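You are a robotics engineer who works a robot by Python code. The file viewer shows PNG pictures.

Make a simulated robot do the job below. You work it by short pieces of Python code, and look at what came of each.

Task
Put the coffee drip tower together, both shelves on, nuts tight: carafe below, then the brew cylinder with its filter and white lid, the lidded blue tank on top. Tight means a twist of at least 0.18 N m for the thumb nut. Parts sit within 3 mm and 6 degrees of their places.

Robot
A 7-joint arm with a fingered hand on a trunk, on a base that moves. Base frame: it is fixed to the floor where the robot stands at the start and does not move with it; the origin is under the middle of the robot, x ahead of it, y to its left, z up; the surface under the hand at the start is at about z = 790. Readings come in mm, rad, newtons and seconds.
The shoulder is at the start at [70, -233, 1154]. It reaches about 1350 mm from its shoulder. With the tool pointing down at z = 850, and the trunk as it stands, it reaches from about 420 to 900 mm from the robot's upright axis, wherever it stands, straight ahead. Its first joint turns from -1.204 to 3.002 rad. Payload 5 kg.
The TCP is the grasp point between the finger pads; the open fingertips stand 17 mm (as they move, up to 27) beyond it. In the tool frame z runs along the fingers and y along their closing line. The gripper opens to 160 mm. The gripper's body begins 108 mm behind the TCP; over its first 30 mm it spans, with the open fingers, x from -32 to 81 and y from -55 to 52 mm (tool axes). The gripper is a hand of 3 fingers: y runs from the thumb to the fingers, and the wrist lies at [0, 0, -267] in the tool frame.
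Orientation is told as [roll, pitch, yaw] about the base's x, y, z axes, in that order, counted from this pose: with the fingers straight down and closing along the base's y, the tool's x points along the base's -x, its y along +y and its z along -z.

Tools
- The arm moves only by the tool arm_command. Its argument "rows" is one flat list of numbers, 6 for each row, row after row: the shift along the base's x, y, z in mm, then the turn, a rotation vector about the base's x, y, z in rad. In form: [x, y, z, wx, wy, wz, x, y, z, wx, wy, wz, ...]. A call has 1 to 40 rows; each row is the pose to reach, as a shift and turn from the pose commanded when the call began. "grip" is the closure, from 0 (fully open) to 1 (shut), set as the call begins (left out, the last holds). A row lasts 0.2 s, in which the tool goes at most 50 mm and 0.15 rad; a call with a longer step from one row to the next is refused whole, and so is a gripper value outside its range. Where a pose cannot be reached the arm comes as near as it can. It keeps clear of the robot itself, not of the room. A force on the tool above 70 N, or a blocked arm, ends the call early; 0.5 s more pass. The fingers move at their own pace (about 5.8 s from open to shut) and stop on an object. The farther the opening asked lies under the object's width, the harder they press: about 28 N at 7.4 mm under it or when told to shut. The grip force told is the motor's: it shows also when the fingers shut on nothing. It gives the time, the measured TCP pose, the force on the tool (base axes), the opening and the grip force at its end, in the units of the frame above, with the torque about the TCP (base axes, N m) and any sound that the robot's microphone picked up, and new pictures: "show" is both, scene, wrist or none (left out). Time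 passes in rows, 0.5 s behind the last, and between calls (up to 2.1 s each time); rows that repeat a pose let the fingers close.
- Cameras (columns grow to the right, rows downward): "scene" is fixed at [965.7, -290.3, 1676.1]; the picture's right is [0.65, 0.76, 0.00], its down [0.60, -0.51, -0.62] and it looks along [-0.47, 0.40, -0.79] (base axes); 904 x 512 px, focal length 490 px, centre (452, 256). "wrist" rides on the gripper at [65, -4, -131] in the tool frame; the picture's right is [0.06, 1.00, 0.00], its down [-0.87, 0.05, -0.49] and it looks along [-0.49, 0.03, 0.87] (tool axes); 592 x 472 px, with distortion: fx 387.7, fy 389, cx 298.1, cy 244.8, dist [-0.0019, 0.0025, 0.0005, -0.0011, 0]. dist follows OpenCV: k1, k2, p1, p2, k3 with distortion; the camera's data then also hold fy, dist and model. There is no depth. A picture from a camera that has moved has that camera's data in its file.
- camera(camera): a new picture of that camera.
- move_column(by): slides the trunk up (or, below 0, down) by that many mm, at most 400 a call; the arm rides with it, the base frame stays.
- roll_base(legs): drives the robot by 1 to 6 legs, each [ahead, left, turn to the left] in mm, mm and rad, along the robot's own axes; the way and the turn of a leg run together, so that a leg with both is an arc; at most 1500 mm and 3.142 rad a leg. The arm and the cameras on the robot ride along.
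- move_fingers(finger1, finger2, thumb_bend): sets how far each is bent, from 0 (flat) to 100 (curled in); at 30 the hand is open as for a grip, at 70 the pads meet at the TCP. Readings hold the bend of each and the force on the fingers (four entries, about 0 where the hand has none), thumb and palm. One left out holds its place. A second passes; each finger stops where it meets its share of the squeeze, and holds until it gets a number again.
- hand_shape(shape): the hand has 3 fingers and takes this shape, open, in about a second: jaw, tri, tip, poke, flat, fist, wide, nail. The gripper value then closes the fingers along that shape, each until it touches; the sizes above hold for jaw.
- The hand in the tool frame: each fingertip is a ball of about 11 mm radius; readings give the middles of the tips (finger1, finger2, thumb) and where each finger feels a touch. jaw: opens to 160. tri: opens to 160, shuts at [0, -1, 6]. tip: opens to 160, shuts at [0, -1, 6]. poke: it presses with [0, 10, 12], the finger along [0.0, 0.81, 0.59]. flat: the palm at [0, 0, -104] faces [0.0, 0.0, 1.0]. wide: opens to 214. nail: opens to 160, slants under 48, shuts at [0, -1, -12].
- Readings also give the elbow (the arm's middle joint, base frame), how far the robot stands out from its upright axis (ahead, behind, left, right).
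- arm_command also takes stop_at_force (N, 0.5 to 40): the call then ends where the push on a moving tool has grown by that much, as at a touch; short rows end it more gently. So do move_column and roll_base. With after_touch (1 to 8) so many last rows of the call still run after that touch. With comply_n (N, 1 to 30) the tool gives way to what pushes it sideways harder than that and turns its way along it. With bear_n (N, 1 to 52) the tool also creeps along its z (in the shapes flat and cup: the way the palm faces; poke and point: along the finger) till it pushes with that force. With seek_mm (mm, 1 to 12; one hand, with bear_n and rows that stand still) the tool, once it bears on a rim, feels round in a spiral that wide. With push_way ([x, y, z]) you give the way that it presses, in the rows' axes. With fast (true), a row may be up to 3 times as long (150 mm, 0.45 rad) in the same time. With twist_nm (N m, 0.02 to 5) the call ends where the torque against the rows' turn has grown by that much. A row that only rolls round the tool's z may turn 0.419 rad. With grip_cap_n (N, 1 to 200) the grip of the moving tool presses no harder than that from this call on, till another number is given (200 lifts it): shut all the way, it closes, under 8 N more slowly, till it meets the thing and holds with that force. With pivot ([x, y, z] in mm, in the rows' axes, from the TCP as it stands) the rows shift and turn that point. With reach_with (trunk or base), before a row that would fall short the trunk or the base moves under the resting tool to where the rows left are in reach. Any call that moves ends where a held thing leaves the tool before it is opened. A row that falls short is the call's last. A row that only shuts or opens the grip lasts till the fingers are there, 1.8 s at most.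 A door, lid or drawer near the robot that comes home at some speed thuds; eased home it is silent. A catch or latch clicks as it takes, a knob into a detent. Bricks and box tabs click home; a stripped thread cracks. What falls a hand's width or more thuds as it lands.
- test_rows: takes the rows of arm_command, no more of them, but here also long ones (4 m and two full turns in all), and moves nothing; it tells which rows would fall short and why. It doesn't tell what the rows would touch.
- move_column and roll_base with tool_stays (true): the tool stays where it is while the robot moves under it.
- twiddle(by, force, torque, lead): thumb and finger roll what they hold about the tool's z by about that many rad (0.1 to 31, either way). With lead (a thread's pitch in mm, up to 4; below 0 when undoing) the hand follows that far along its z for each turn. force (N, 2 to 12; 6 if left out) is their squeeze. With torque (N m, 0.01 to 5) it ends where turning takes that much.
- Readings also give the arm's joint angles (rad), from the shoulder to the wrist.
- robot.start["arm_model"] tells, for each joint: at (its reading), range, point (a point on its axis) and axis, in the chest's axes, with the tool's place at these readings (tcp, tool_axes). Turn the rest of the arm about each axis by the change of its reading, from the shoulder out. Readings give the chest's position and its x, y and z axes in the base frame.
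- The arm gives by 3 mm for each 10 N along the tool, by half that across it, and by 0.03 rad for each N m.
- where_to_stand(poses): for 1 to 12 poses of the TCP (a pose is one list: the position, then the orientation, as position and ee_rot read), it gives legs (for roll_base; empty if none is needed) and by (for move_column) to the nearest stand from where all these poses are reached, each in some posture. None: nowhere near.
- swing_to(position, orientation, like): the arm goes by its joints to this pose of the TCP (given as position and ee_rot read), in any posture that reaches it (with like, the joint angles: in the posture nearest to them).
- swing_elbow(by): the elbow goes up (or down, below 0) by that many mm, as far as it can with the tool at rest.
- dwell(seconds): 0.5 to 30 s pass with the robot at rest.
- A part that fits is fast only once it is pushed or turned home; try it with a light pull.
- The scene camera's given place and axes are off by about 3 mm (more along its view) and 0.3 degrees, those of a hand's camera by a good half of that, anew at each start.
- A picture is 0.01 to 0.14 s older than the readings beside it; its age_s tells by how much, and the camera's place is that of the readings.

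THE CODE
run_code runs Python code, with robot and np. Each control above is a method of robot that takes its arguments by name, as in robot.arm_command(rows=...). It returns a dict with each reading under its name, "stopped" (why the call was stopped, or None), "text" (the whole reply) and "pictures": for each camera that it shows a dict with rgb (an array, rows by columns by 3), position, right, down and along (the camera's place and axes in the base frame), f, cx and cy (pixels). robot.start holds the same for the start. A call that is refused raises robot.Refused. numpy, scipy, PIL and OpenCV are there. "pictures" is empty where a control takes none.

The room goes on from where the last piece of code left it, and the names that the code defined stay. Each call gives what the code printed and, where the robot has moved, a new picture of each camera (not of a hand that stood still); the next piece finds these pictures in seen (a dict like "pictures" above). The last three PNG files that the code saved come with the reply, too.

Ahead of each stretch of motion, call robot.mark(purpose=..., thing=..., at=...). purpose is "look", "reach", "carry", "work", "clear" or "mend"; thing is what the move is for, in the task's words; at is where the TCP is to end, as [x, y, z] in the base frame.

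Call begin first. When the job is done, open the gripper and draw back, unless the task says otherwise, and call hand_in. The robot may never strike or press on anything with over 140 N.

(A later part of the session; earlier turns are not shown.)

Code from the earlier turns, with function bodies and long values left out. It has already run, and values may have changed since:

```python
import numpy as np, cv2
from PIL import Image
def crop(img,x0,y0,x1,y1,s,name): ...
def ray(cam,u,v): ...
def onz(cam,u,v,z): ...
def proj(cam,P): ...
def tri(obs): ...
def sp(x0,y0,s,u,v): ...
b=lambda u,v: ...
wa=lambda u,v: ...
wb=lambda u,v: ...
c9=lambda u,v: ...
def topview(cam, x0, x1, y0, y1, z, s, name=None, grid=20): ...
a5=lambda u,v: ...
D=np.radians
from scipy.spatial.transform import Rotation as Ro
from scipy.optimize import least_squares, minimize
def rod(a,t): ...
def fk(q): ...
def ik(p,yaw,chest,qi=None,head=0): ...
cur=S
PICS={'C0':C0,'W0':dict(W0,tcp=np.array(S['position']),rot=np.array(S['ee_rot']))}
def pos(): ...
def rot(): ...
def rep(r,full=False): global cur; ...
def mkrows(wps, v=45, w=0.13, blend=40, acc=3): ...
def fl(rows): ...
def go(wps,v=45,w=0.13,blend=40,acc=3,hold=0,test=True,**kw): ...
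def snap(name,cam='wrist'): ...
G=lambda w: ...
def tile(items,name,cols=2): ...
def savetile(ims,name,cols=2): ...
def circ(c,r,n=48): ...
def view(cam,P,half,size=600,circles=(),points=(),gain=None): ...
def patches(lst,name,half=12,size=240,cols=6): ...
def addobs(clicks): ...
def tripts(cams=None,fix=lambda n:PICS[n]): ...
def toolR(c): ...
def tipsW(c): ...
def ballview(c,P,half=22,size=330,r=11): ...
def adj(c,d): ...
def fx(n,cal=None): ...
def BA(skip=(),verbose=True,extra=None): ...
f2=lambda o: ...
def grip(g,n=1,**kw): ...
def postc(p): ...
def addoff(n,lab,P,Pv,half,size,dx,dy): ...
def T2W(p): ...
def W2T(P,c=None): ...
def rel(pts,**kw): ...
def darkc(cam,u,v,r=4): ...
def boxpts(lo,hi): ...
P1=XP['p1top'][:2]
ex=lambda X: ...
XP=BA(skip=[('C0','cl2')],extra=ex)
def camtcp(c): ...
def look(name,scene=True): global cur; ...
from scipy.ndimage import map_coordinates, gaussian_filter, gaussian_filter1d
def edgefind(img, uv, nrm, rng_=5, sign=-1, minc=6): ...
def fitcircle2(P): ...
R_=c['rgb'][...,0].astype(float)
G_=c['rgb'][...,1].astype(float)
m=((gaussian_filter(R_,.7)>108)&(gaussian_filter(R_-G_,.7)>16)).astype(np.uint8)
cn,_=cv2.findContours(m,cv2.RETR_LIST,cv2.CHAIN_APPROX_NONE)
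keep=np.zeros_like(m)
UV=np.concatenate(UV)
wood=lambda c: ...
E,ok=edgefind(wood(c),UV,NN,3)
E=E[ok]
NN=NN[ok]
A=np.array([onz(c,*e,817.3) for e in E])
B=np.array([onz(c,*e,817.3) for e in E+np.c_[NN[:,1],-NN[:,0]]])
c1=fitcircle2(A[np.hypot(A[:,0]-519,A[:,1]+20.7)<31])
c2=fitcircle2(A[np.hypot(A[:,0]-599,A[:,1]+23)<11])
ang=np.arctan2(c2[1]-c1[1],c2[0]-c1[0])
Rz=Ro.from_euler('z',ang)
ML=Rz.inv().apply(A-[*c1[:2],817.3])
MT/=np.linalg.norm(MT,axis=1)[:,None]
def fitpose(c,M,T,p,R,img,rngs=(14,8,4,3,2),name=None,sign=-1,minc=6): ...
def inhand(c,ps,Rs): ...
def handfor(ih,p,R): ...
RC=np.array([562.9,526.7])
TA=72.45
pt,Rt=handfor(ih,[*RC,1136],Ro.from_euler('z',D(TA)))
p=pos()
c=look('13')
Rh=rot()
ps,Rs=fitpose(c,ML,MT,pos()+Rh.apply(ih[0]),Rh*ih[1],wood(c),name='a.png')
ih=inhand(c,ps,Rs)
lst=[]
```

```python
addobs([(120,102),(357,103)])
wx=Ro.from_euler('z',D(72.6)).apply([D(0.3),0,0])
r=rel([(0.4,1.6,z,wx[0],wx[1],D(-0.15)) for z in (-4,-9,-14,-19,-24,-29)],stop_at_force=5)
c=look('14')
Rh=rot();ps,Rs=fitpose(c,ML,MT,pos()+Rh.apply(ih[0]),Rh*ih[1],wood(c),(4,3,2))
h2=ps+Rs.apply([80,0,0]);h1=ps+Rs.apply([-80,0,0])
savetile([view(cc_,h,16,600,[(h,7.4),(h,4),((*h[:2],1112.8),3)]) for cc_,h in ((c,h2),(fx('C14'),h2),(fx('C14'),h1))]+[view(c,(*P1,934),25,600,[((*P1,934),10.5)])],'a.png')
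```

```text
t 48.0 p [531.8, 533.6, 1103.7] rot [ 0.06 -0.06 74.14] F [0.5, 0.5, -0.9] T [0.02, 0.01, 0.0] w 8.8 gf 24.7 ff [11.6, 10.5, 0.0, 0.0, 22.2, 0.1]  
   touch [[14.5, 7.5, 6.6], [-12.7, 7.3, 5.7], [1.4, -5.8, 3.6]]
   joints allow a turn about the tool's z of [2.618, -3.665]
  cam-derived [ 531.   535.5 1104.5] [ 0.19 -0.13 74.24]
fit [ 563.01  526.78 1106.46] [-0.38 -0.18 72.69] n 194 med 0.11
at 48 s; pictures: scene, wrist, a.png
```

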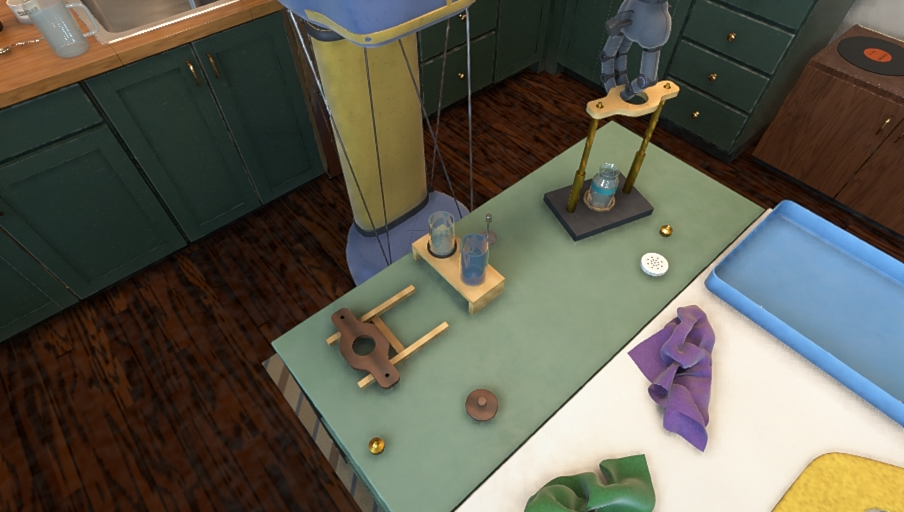

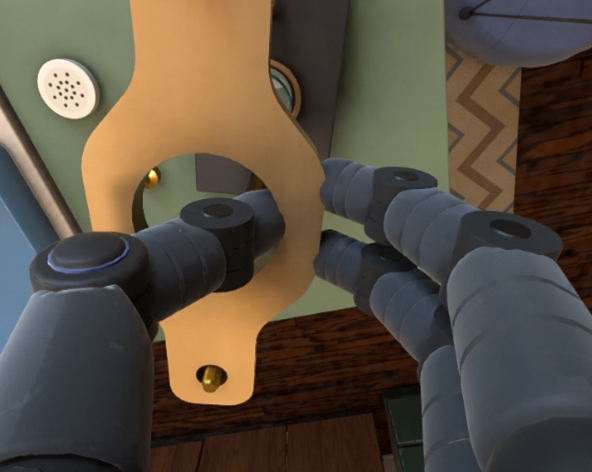

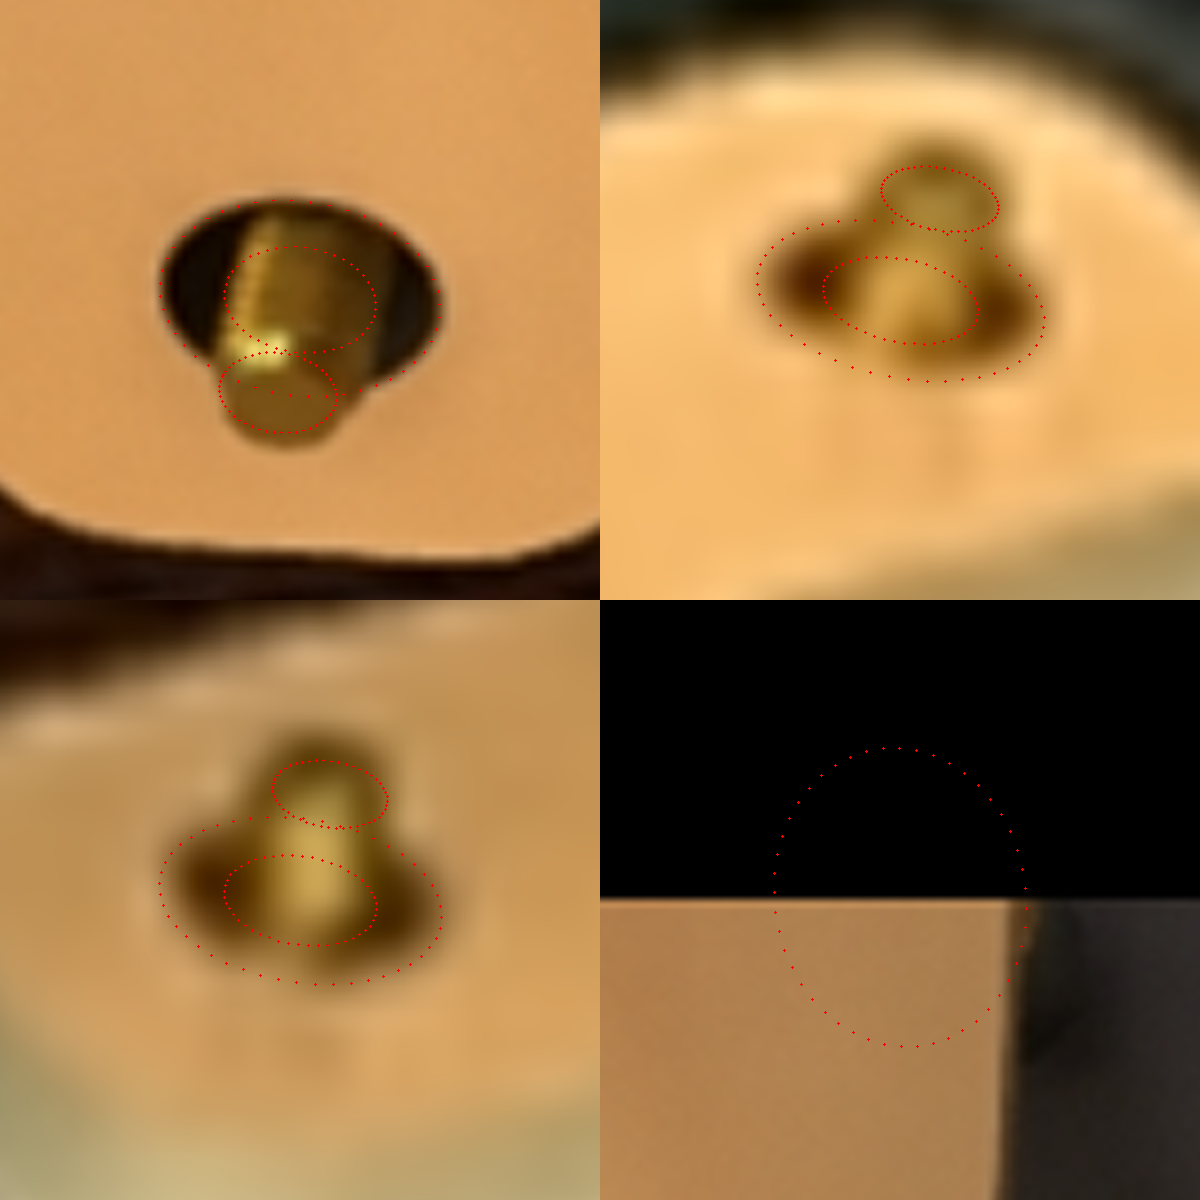

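```python
r=rel([(-0.35,0.1,z) for z in (-2,-4,-6,-8,-10,-13,-17,-22,-27,-32,-37,-42)],stop_at_force=6)
if not r['stopped']:
    r=rel([(0,0,-5*k) for k in range(1,11)],stop_at_force=8)
c=look('15')
Rh=rot();ps,Rs=fitpose(c,ML,MT,pos()+Rh.apply(ih[0]),Rh*ih[1],wood(c),(8,4,3,2))
crop(PICS['C15']['rgb'],540,30,700,200,6,'b.png')
```

```text
t 50.8 p [530.4, 534.9, 1061.7] rot [ 0.06 -0.06 74.14] F [0.0, 0.3, -0.7] T [-0.01, 0.04, -0.02] w 8.8 gf 24.9 ff [11.7, 10.4, 0.0, 0.0, 22.4, 0.0]  
   touch [[13.8, 7.5, 6.3], [-13.5, 6.2, 5.8], [1.0, -5.0, 3.9]]
   joints allow a turn about the tool's z of [2.618, -3.665]
t 53.2 p [531.1, 534.7, 1012.5] rot [ 0.06 -0.06 74.14] F [-1.9, 2.1, 0.2] T [-0.02, 0.01, 0.0] w 8.7 gf 25.5 ff [12.6, 11.1, 0.0, 0.0, 21.1, 0.0]  
   touch [[14.1, 6.9, 6.2], [-12.7, 7.2, 5.4], [1.1, -5.9, 3.7]]
   joints allow a turn about the tool's z of [2.618, -3.665]
  cam-derived [ 530.8  533.9 1013.7] [ 0.07 -0.19 74.26]
fit [ 562.54  525.2  1016.65] [-1.55  0.11 72.49] n 172 med 0.13
at 53 s; pictures: scene, wrist, b.png
```

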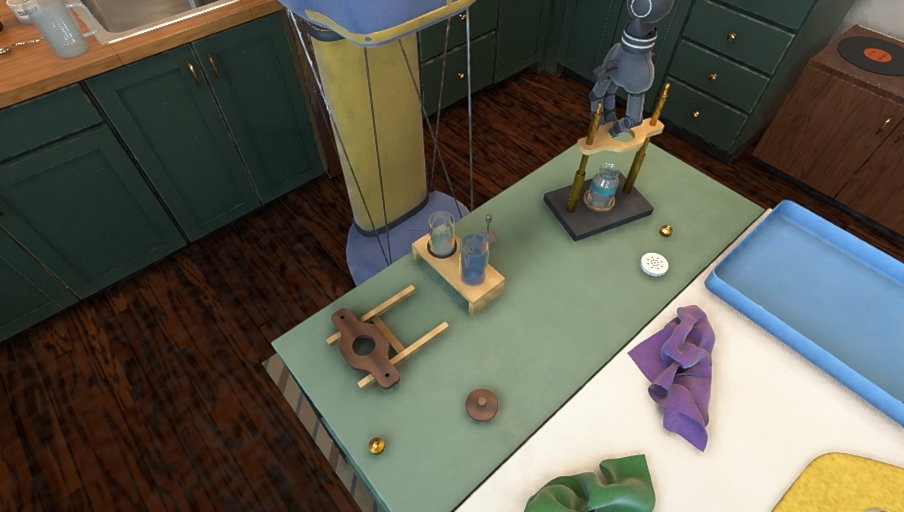

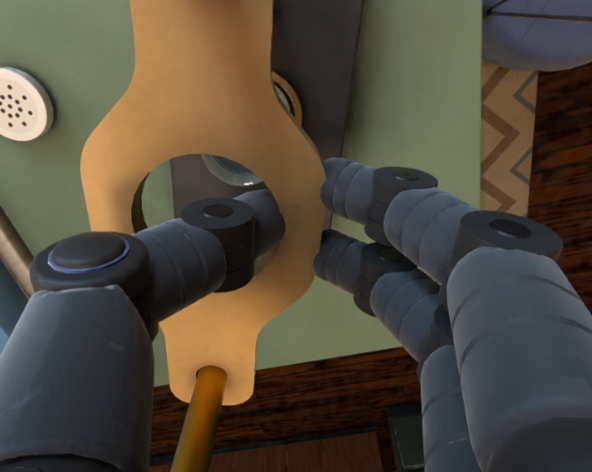

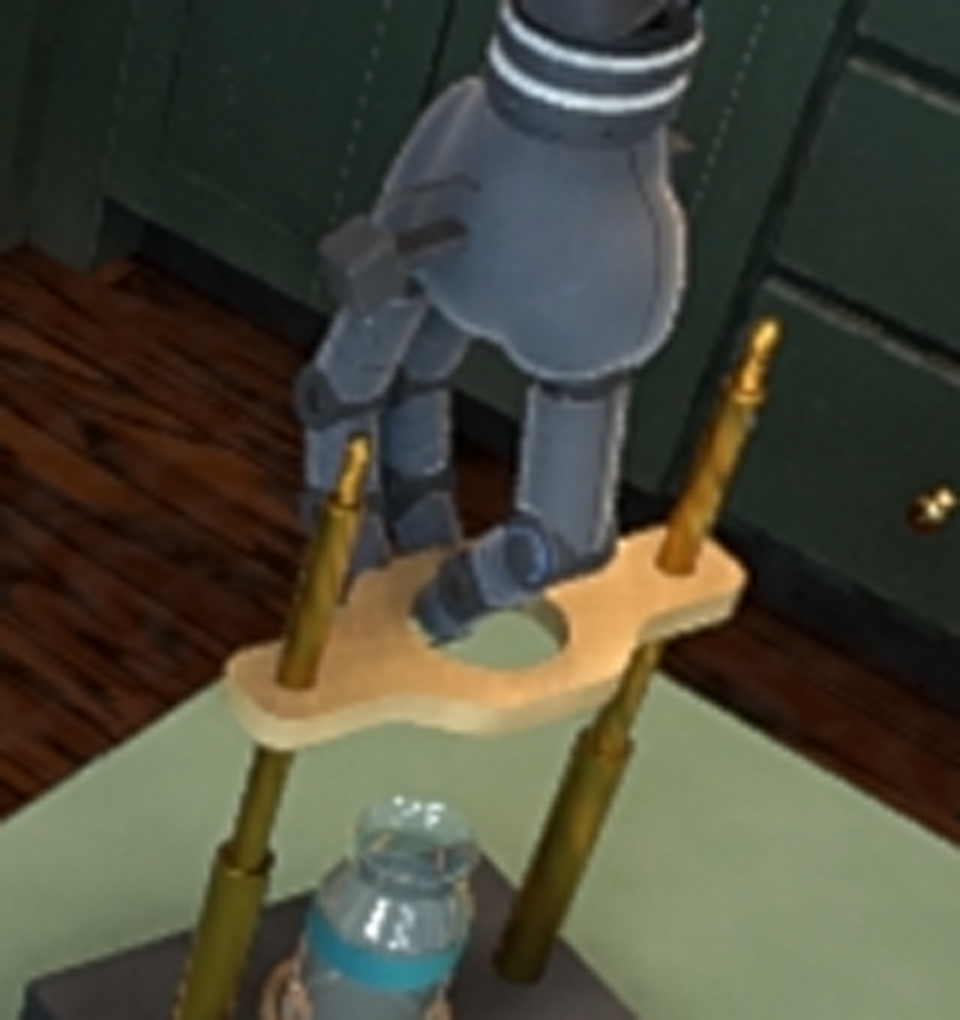

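```python
zs=[-2,-6]+[-5*k-6 for k in range(1,12)]+[-64,-66,-68,-69.5,-71,-72.5]
r=rel([(-0.6+0.006*z,0.7-0.006*z,z,wx[0],wx[1],0) for z in zs],stop_at_force=4)
c=look('16')
Rh=rot();ps,Rs=fitpose(c,ML,MT,pos()+Rh.apply(ih[0]),Rh*ih[1],wood(c),(8,4,3,2))
crop(PICS['C16']['rgb'],540,60,700,230,6,'b.png')
```

```text
t 55.9 p [530.7, 535.2, 970.1] rot [ 0.46 -0.34 74.14] F [0.8, -2.2, -0.6] T [-0.04, 0.0, -0.01] w 8.6 gf 25.1 ff [12.0, 10.5, 0.0, 0.1, 22.9, 0.1] STOP: stopped in row 11: the force on the tool changed by as much as was asked; the commanded pose now lies on the row's line, as far along as the tool got
   touch [[13.3, 5.6, 5.5], [-12.7, 5.9, 5.0], [1.1, -4.9, 3.9]]
   joints allow a turn about the tool's z of [2.618, -3.665]
   stopped in row 11 the force on the tool changed by as much as was asked; the commanded pose now lies on the row's line, as far along as the tool got
  cam-derived [530.  536.  969.7] [ 0.59 -0.42 74.19]
fit [562.12 527.01 971.82] [-0.59  0.24 72.44] n 173 med 0.11
at 56 s; pictures: scene, wrist, b.png
```

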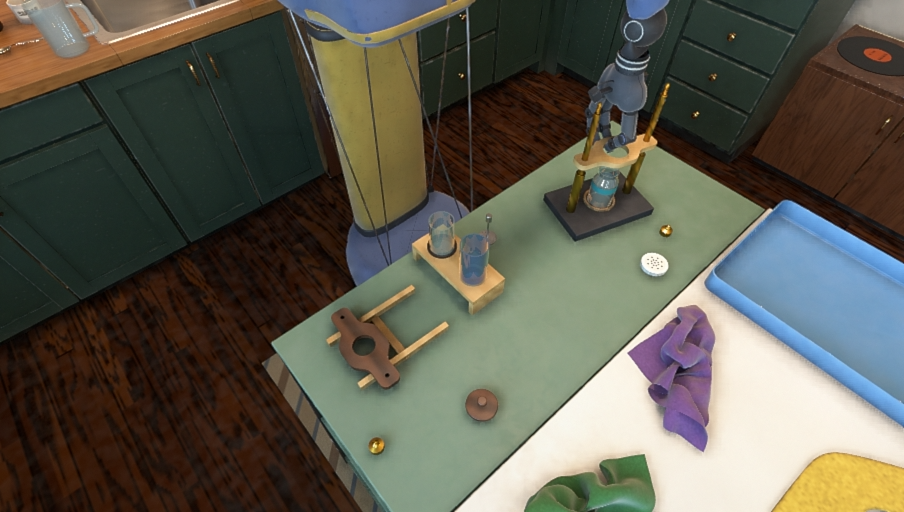

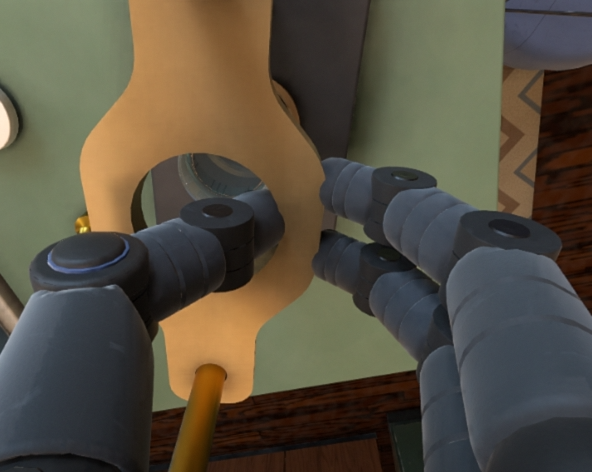

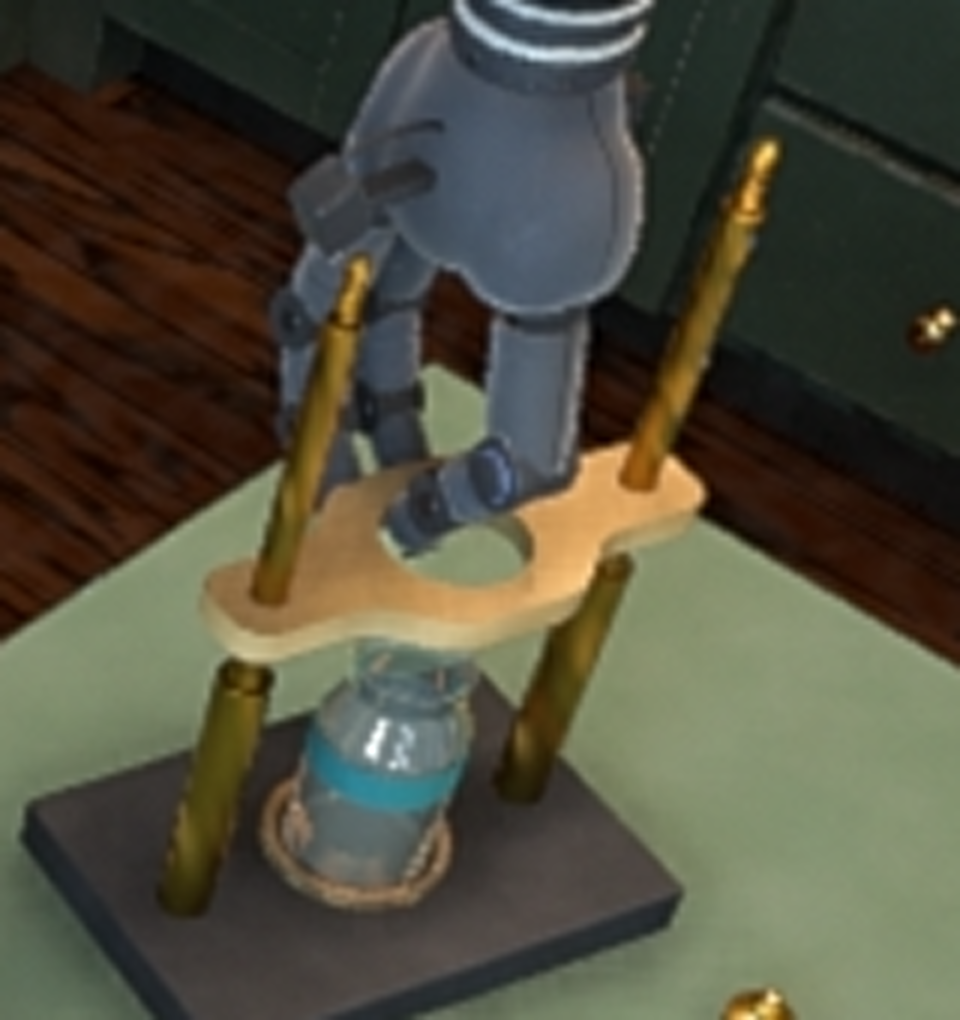

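```python
r=rel([(0.2,-0.6,z) for z in (-3,-8,-13,-18,-21,-23,-25,-26.5,-28,-29.5,-31)],stop_at_force=5)
c=look('17')
Rh=rot();ps,Rs=fitpose(c,ML,MT,pos()+Rh.apply(ih[0]),Rh*ih[1],wood(c),(10,6,4,3,2))
crop(PICS['C17']['rgb'],540,60,700,230,6,'b.png')
```

```text
t 58.6 p [530.8, 535.4, 943.7] rot [ 0.34 -0.34 74.14] F [-0.1, -2.4, 2.3] T [-0.02, 0.01, -0.01] w 8.6 gf 24.8 ff [12.8, 10.9, 0.1, 0.0, 23.8, 0.0] STOP: stopped in row 11: the force on the tool changed by as much as was asked; the commanded pose now lies on the row's line, as far along as the tool got
   touch [[15.0, 5.2, 5.2], [-12.9, 6.7, 4.6], [1.3, -5.8, 5.4]]
   joints allow a turn about the tool's z of [2.618, -3.665]
   stopped in row 11 the force on the tool changed by as much as was asked; the commanded pose now lies on the row's line, as far along as the tool got
  cam-derived [530.6 536.4 944.1] [ 0.52 -0.41 74.26]
fit [562.49 527.36 947.25] [-2.34 -0.01 72.46] n 164 med 0.13
at 59 s; pictures: scene, wrist, b.png
```

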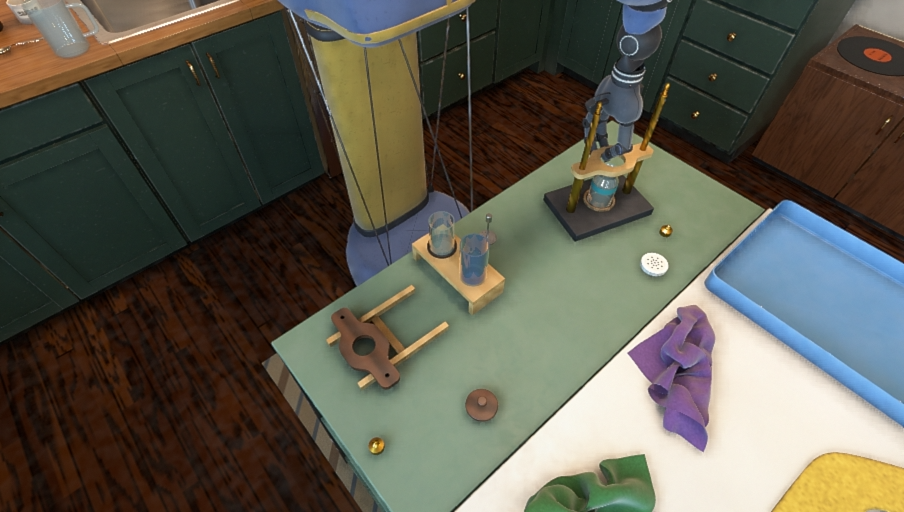

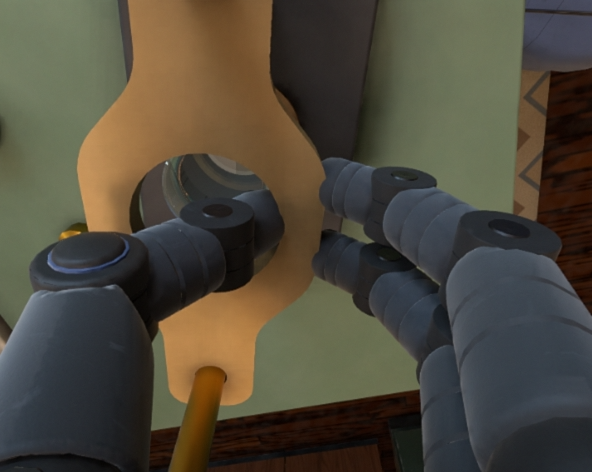

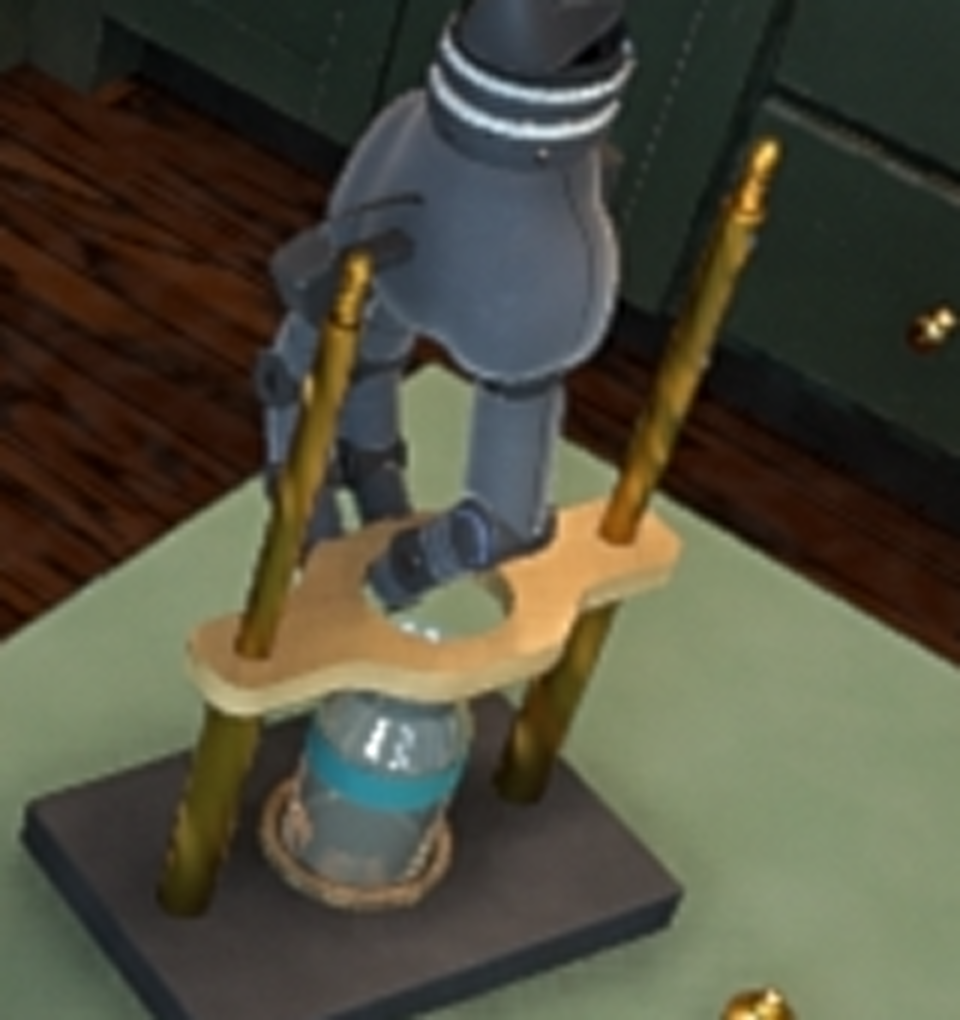

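```python
c=fx('C6');s9=lambda u,v:sp(410,195,9,u,v)
def zfor(c,uv,xy):
    p,d=ray(c,*uv);t=((np.array(xy)-p[:2])@d[:2])/(d[:2]@d[:2]);return p+t*d
bc=onz(c,*s9(287,455),846);print('brew',bc,zfor(c,s9(283,228),bc[:2]))
tc=onz(c,*s9(568,722),842);print('tank',tc,zfor(c,s9(587,450),tc[:2]))
fc=onz(c,*s9(694,380),793);print('filter',fc,zfor(c,s9(713,183),fc[:2]),zfor(c,s9(708,232),fc[:2]))
bc=bc[:2];tc=tc[:2];fc=fc[:2]
cb=[((*bc,846),32),((*bc,841.5),32),((*bc,925),27)];ct=[((*tc,842),27),((*tc,942),27)];cf=[((*fc,793),21),((*fc,873),6),((*fc,857),6)]
savetile([view(c,(*bc,885),65,600,cb),view(fx('W10'),(*bc,846),50,600,cb),view(c,(*tc,890),70,600,ct),view(fx('W10'),(*tc,846),50,600,ct),view(fx('W0'),(*tc,846),50,600,ct),view(c,(*fc,830),55,600,cf)],'a.png',3)
```

```text
brew [441.24  130.734 846.   ] [441.544 131.113 928.009]
tank [542.395 131.084 842.   ] [542.905 131.596 942.296]
filter [457.674 254.306 793.   ] [458.005 254.615 868.898] [457.876 254.495 850.761]
at 59 s; pictures: a.png
```

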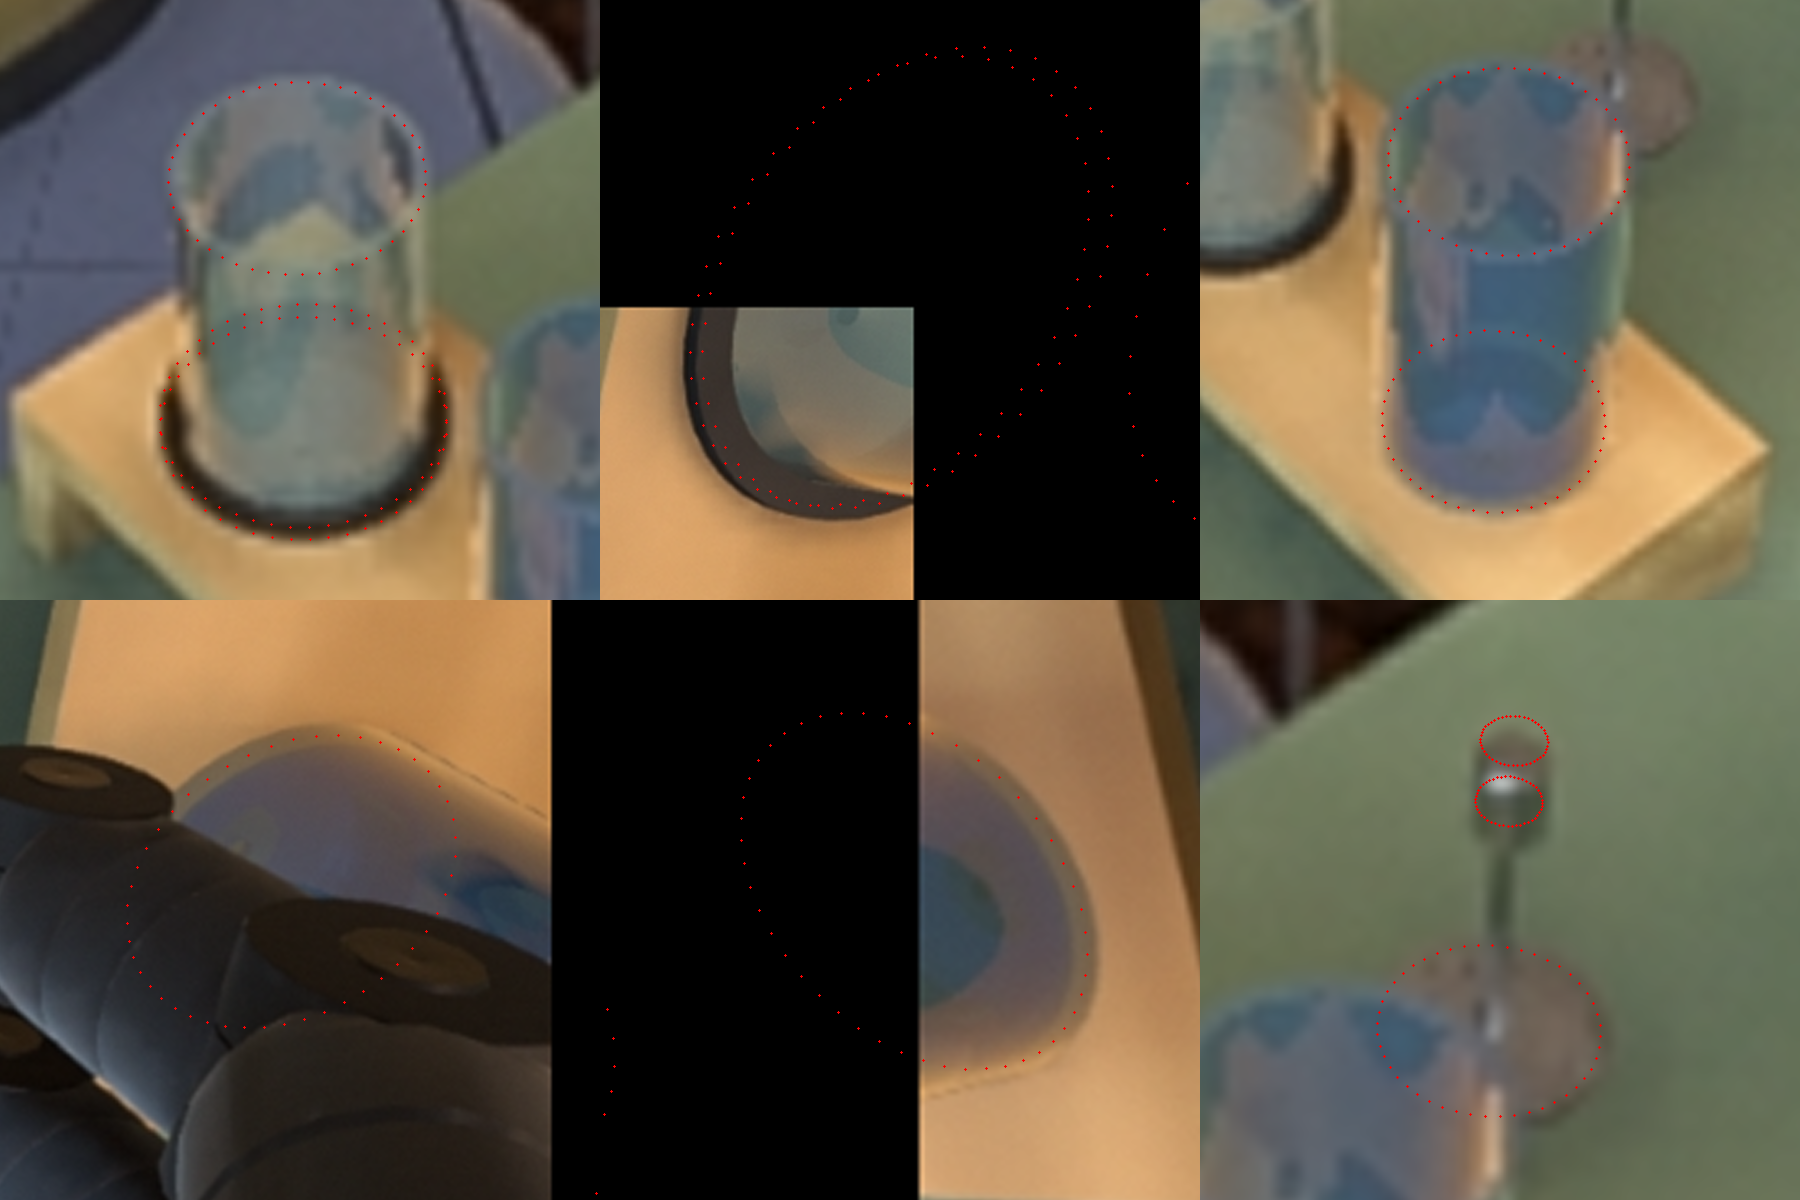

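```python
robot.mark(purpose='clear',thing='lower shelf',at=[530,536,985])
grip(G(28))
p=pos()
go([((p[0],p[1],985),74)],v=25)
c=look('18')
ps,Rs=fitpose(c,ML,MT,[*RC,947],Ro.from_euler('z',D(TA)),wood(c),(6,4,3,2),name='a.png')
robot.mark(purpose='reach',thing='brew cylinder',at=[441.7,129.5,906])
go([((p[0]-4,p[1]+1,1190),74),((490,340,1180),None),((441.7,129.5,1070),0),((441.7,129.5,975),0)],blend=50,grip=G(74))
c=look('19');print(cur['joint angles'])
```

```text
t 59.8 p [530.5, 535.8, 943.5] rot [ 0.57  0.11 74.2 ] F [-0.2, 0.7, -0.1] T [0.0, 0.0, 0.05] w 28.7 gf 0.0 ff [0.1, 0.0, 0.0, 0.0, 0.0, 0.1]  
   mean force [-0.01, -0.78, 0.8]
   joints allow a turn about the tool's z of [2.618, -3.665]
t 61.7 p [529.4, 535.5, 983.6] rot [-0.06  0.   73.68] F [0.3, 0.0, 0.0] T [-0.02, 0.01, -0.01] w 28.8 gf 0.0 ff [0.0, 0.0, 0.1, 0.0, 0.0, 0.0]  
   joints allow a turn about the tool's z of [2.618, -3.665]
  cam-derived [530.4 535.3 983.2] [ 0.18 -0.06 73.75]
fit [562.34 526.27 946.11] [ 0.08  0.06 72.53] n 190 med 0.11
t 66.2 p [443.0, 129.3, 974.8] rot [-0.06 -0.06  0.  ] F [0.7, -0.4, -0.6] T [-0.01, 0.03, 0.03] w 73.6 gf 0.0 ff [0.0, 0.1, 0.0, 0.1, 0.0, 0.0]  
   joints allow a turn about the tool's z of [1.571, -4.189]
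  cam-derived [441.9 131.3 976.9] [ 0.09 -0.12 -0.02]
[1.887, 0.916, -2.18, 2.285, -1.183, -0.075, 1.302]
at 66 s; pictures: scene, wrist, a.png
```

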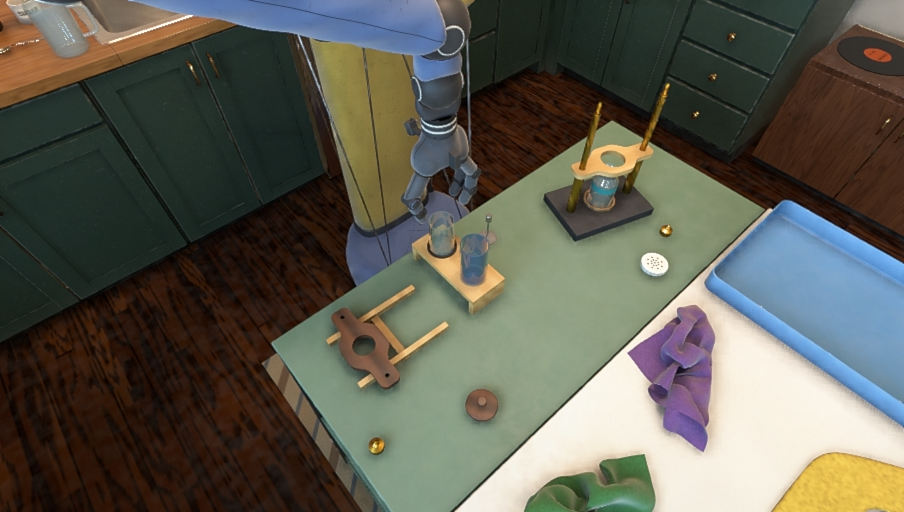

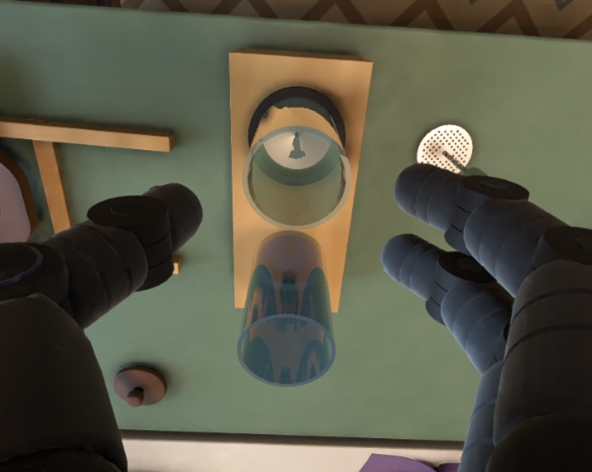

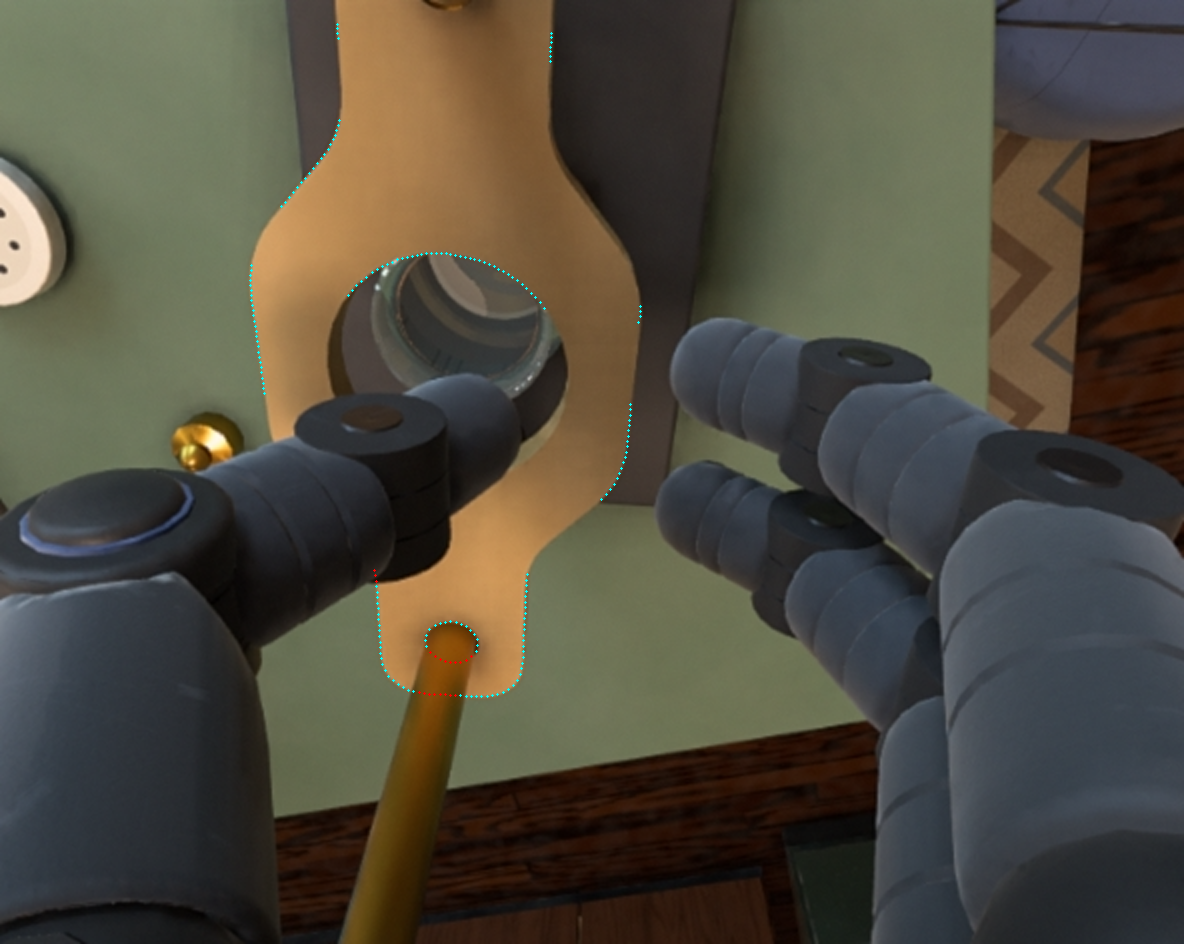

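```python
lst=[('W19',k,*np.round(proj(fx('W19'),XP[k]),2)) for k in ('rackR','rackL','railA','railB','wknob')]+[('W19','rackNL',229,52),('W19','rackNR',374,62),('C6','rackNL',411,243)]
patches(lst,'b.png',cols=4)
bc=np.array([441.7,130.5]);tc=np.array([542.5,131]);fc=np.array([458,254.5])
cb=[((*bc,846),33.5),((*bc,927),26.5)];ct=[((*tc,842),28.5),((*tc,942),28.5)];cf=[((*fc,793),22),((*fc,869),6.5),((*fc,851),6.5)]
savetile([view(c,(*bc,890),55,700,cb),view(c,(*tc,900),70,700,ct),view(c,(*fc,820),45,700,cf)],'a.png',3)
```

```text
at 66 s; pictures: b.png
```

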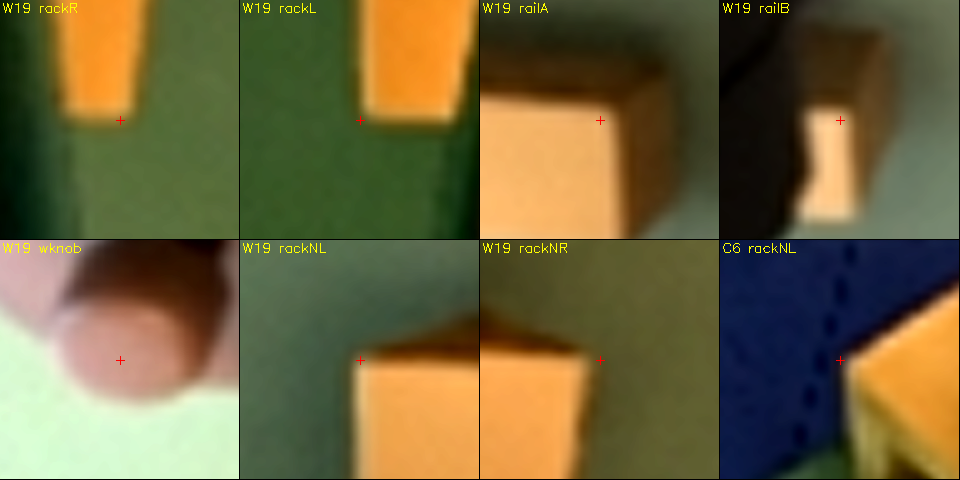

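View /workdir/runs/start0/a.png

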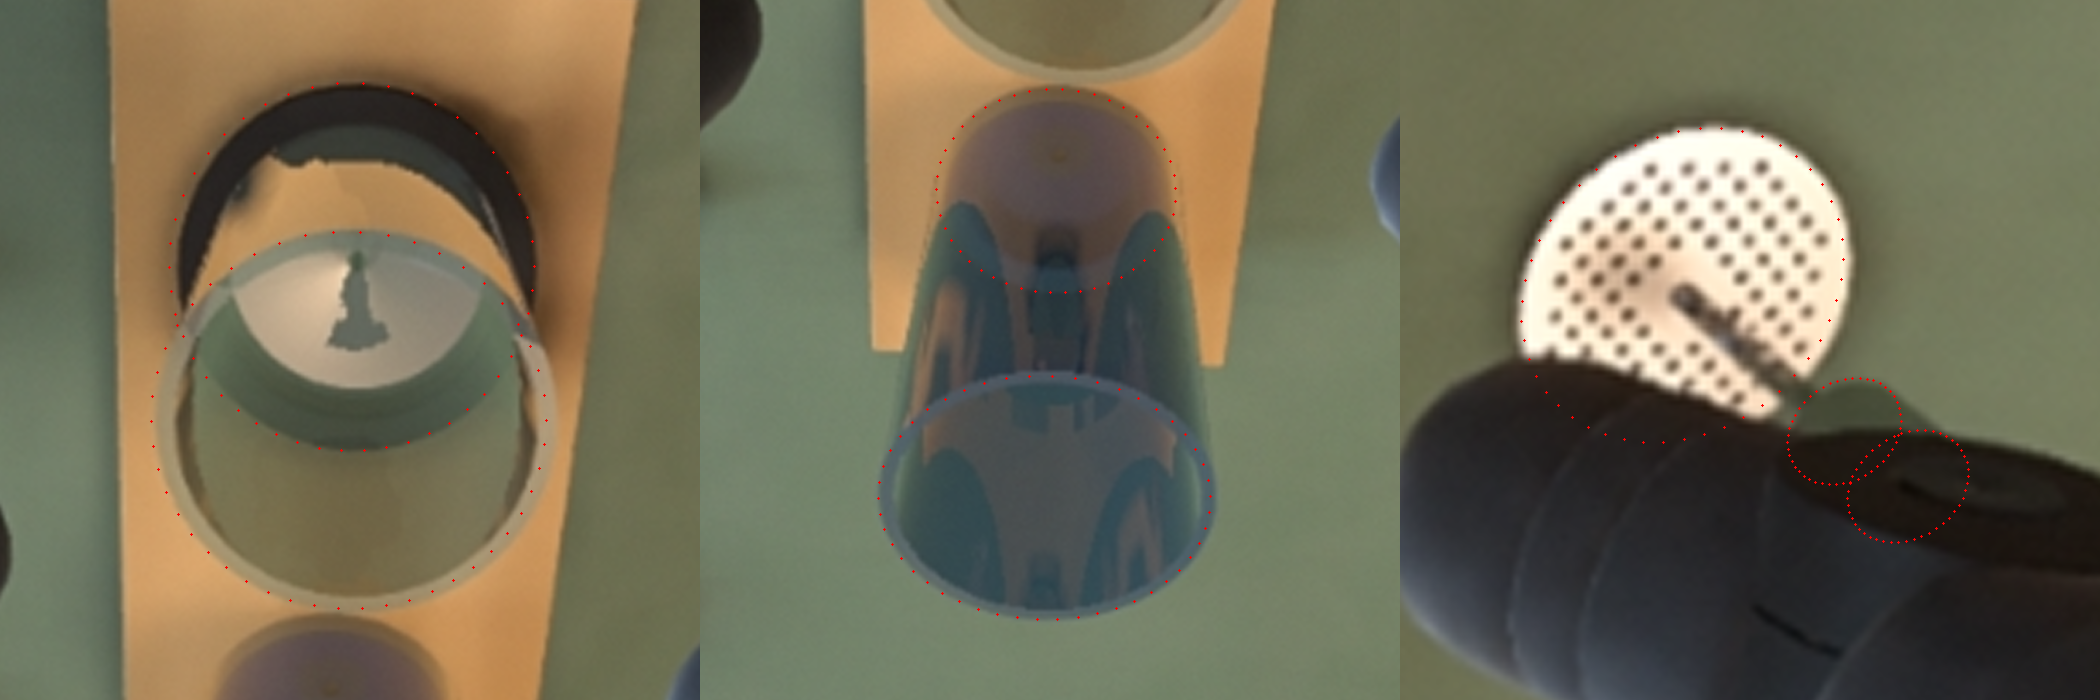

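```python
addobs([(131,123),(363,122),(615,104),(852,107),(126,352),(355,360),(845,364)])
go([((441.7,130.1,907),0)],v=25,grip=G(66))
c=look('20');
r=grip(1.0,grip_cap_n=14);print(r['fingertips'])
assert 38<r['grip_width']<55
c=look('21');zb=pos()[2]
robot.mark(purpose='carry',thing='brew cylinder',at=[562.5,525.5,1012])
p=pos()
r=go([((p[0],p[1],985),0)],v=20)
c=look('22')
crop(PICS['C22']['rgb'],400,130,520,300,6,'a.png')
```

```text
t 67.7 p [441.4, 128.8, 906.5] rot [-0.06 -0.06  0.11] F [0.4, -0.8, 0.6] T [0.0, 0.01, -0.05] w 66.0 gf 0.1 ff [0.0, 0.0, 0.0, 0.0, 0.1, 0.1]  
   joints allow a turn about the tool's z of [1.745, -4.189]
  cam-derived [440.4 128.9 907.1] [-0.02 -0.05  0.05]
t 69.4 p [441.3, 128.4, 906.2] rot [-0.06 -0.06  0.  ] F [-0.3, 0.2, 0.2] T [0.04, 0.01, 0.03] w 47.0 gf 13.9 ff [5.7, 6.5, 0.1, 0.1, 12.6, 0.1]  
   mean force [0.01, -0.16, 0.2]
   touch [[11.1, 24.3, 5.9], [-11.5, 26.2, 6.0], [-1.3, -25.7, 4.5]]
   joints allow a turn about the tool's z of [1.745, -4.189]
[[14.8, 32.0, 5.6], [-15.8, 32.7, 6.2], [0.2, -35.4, 4.5]]
  cam-derived [440.2 128.7 906.9] [ 0.02 -0.07  0.03]
t 71.0 p [443.0, 129.1, 984.9] rot [-0.11  0.06  0.06] F [-0.3, -0.4, -2.3] T [-0.05, -0.02, 0.01] w 45.7 gf 14.2 ff [5.7, 6.9, 0.1, 0.0, 12.8, 0.1]  
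   touch [[11.2, 25.6, 5.9], [-11.0, 25.6, 6.2], [-1.1, -25.6, 5.0]]
   joints allow a turn about the tool's z of [1.571, -4.189]
  cam-derived [442.2 128.5 984.7] [-0.18  0.    0.1 ]
at 71 s; pictures: scene, wrist, a.png
```

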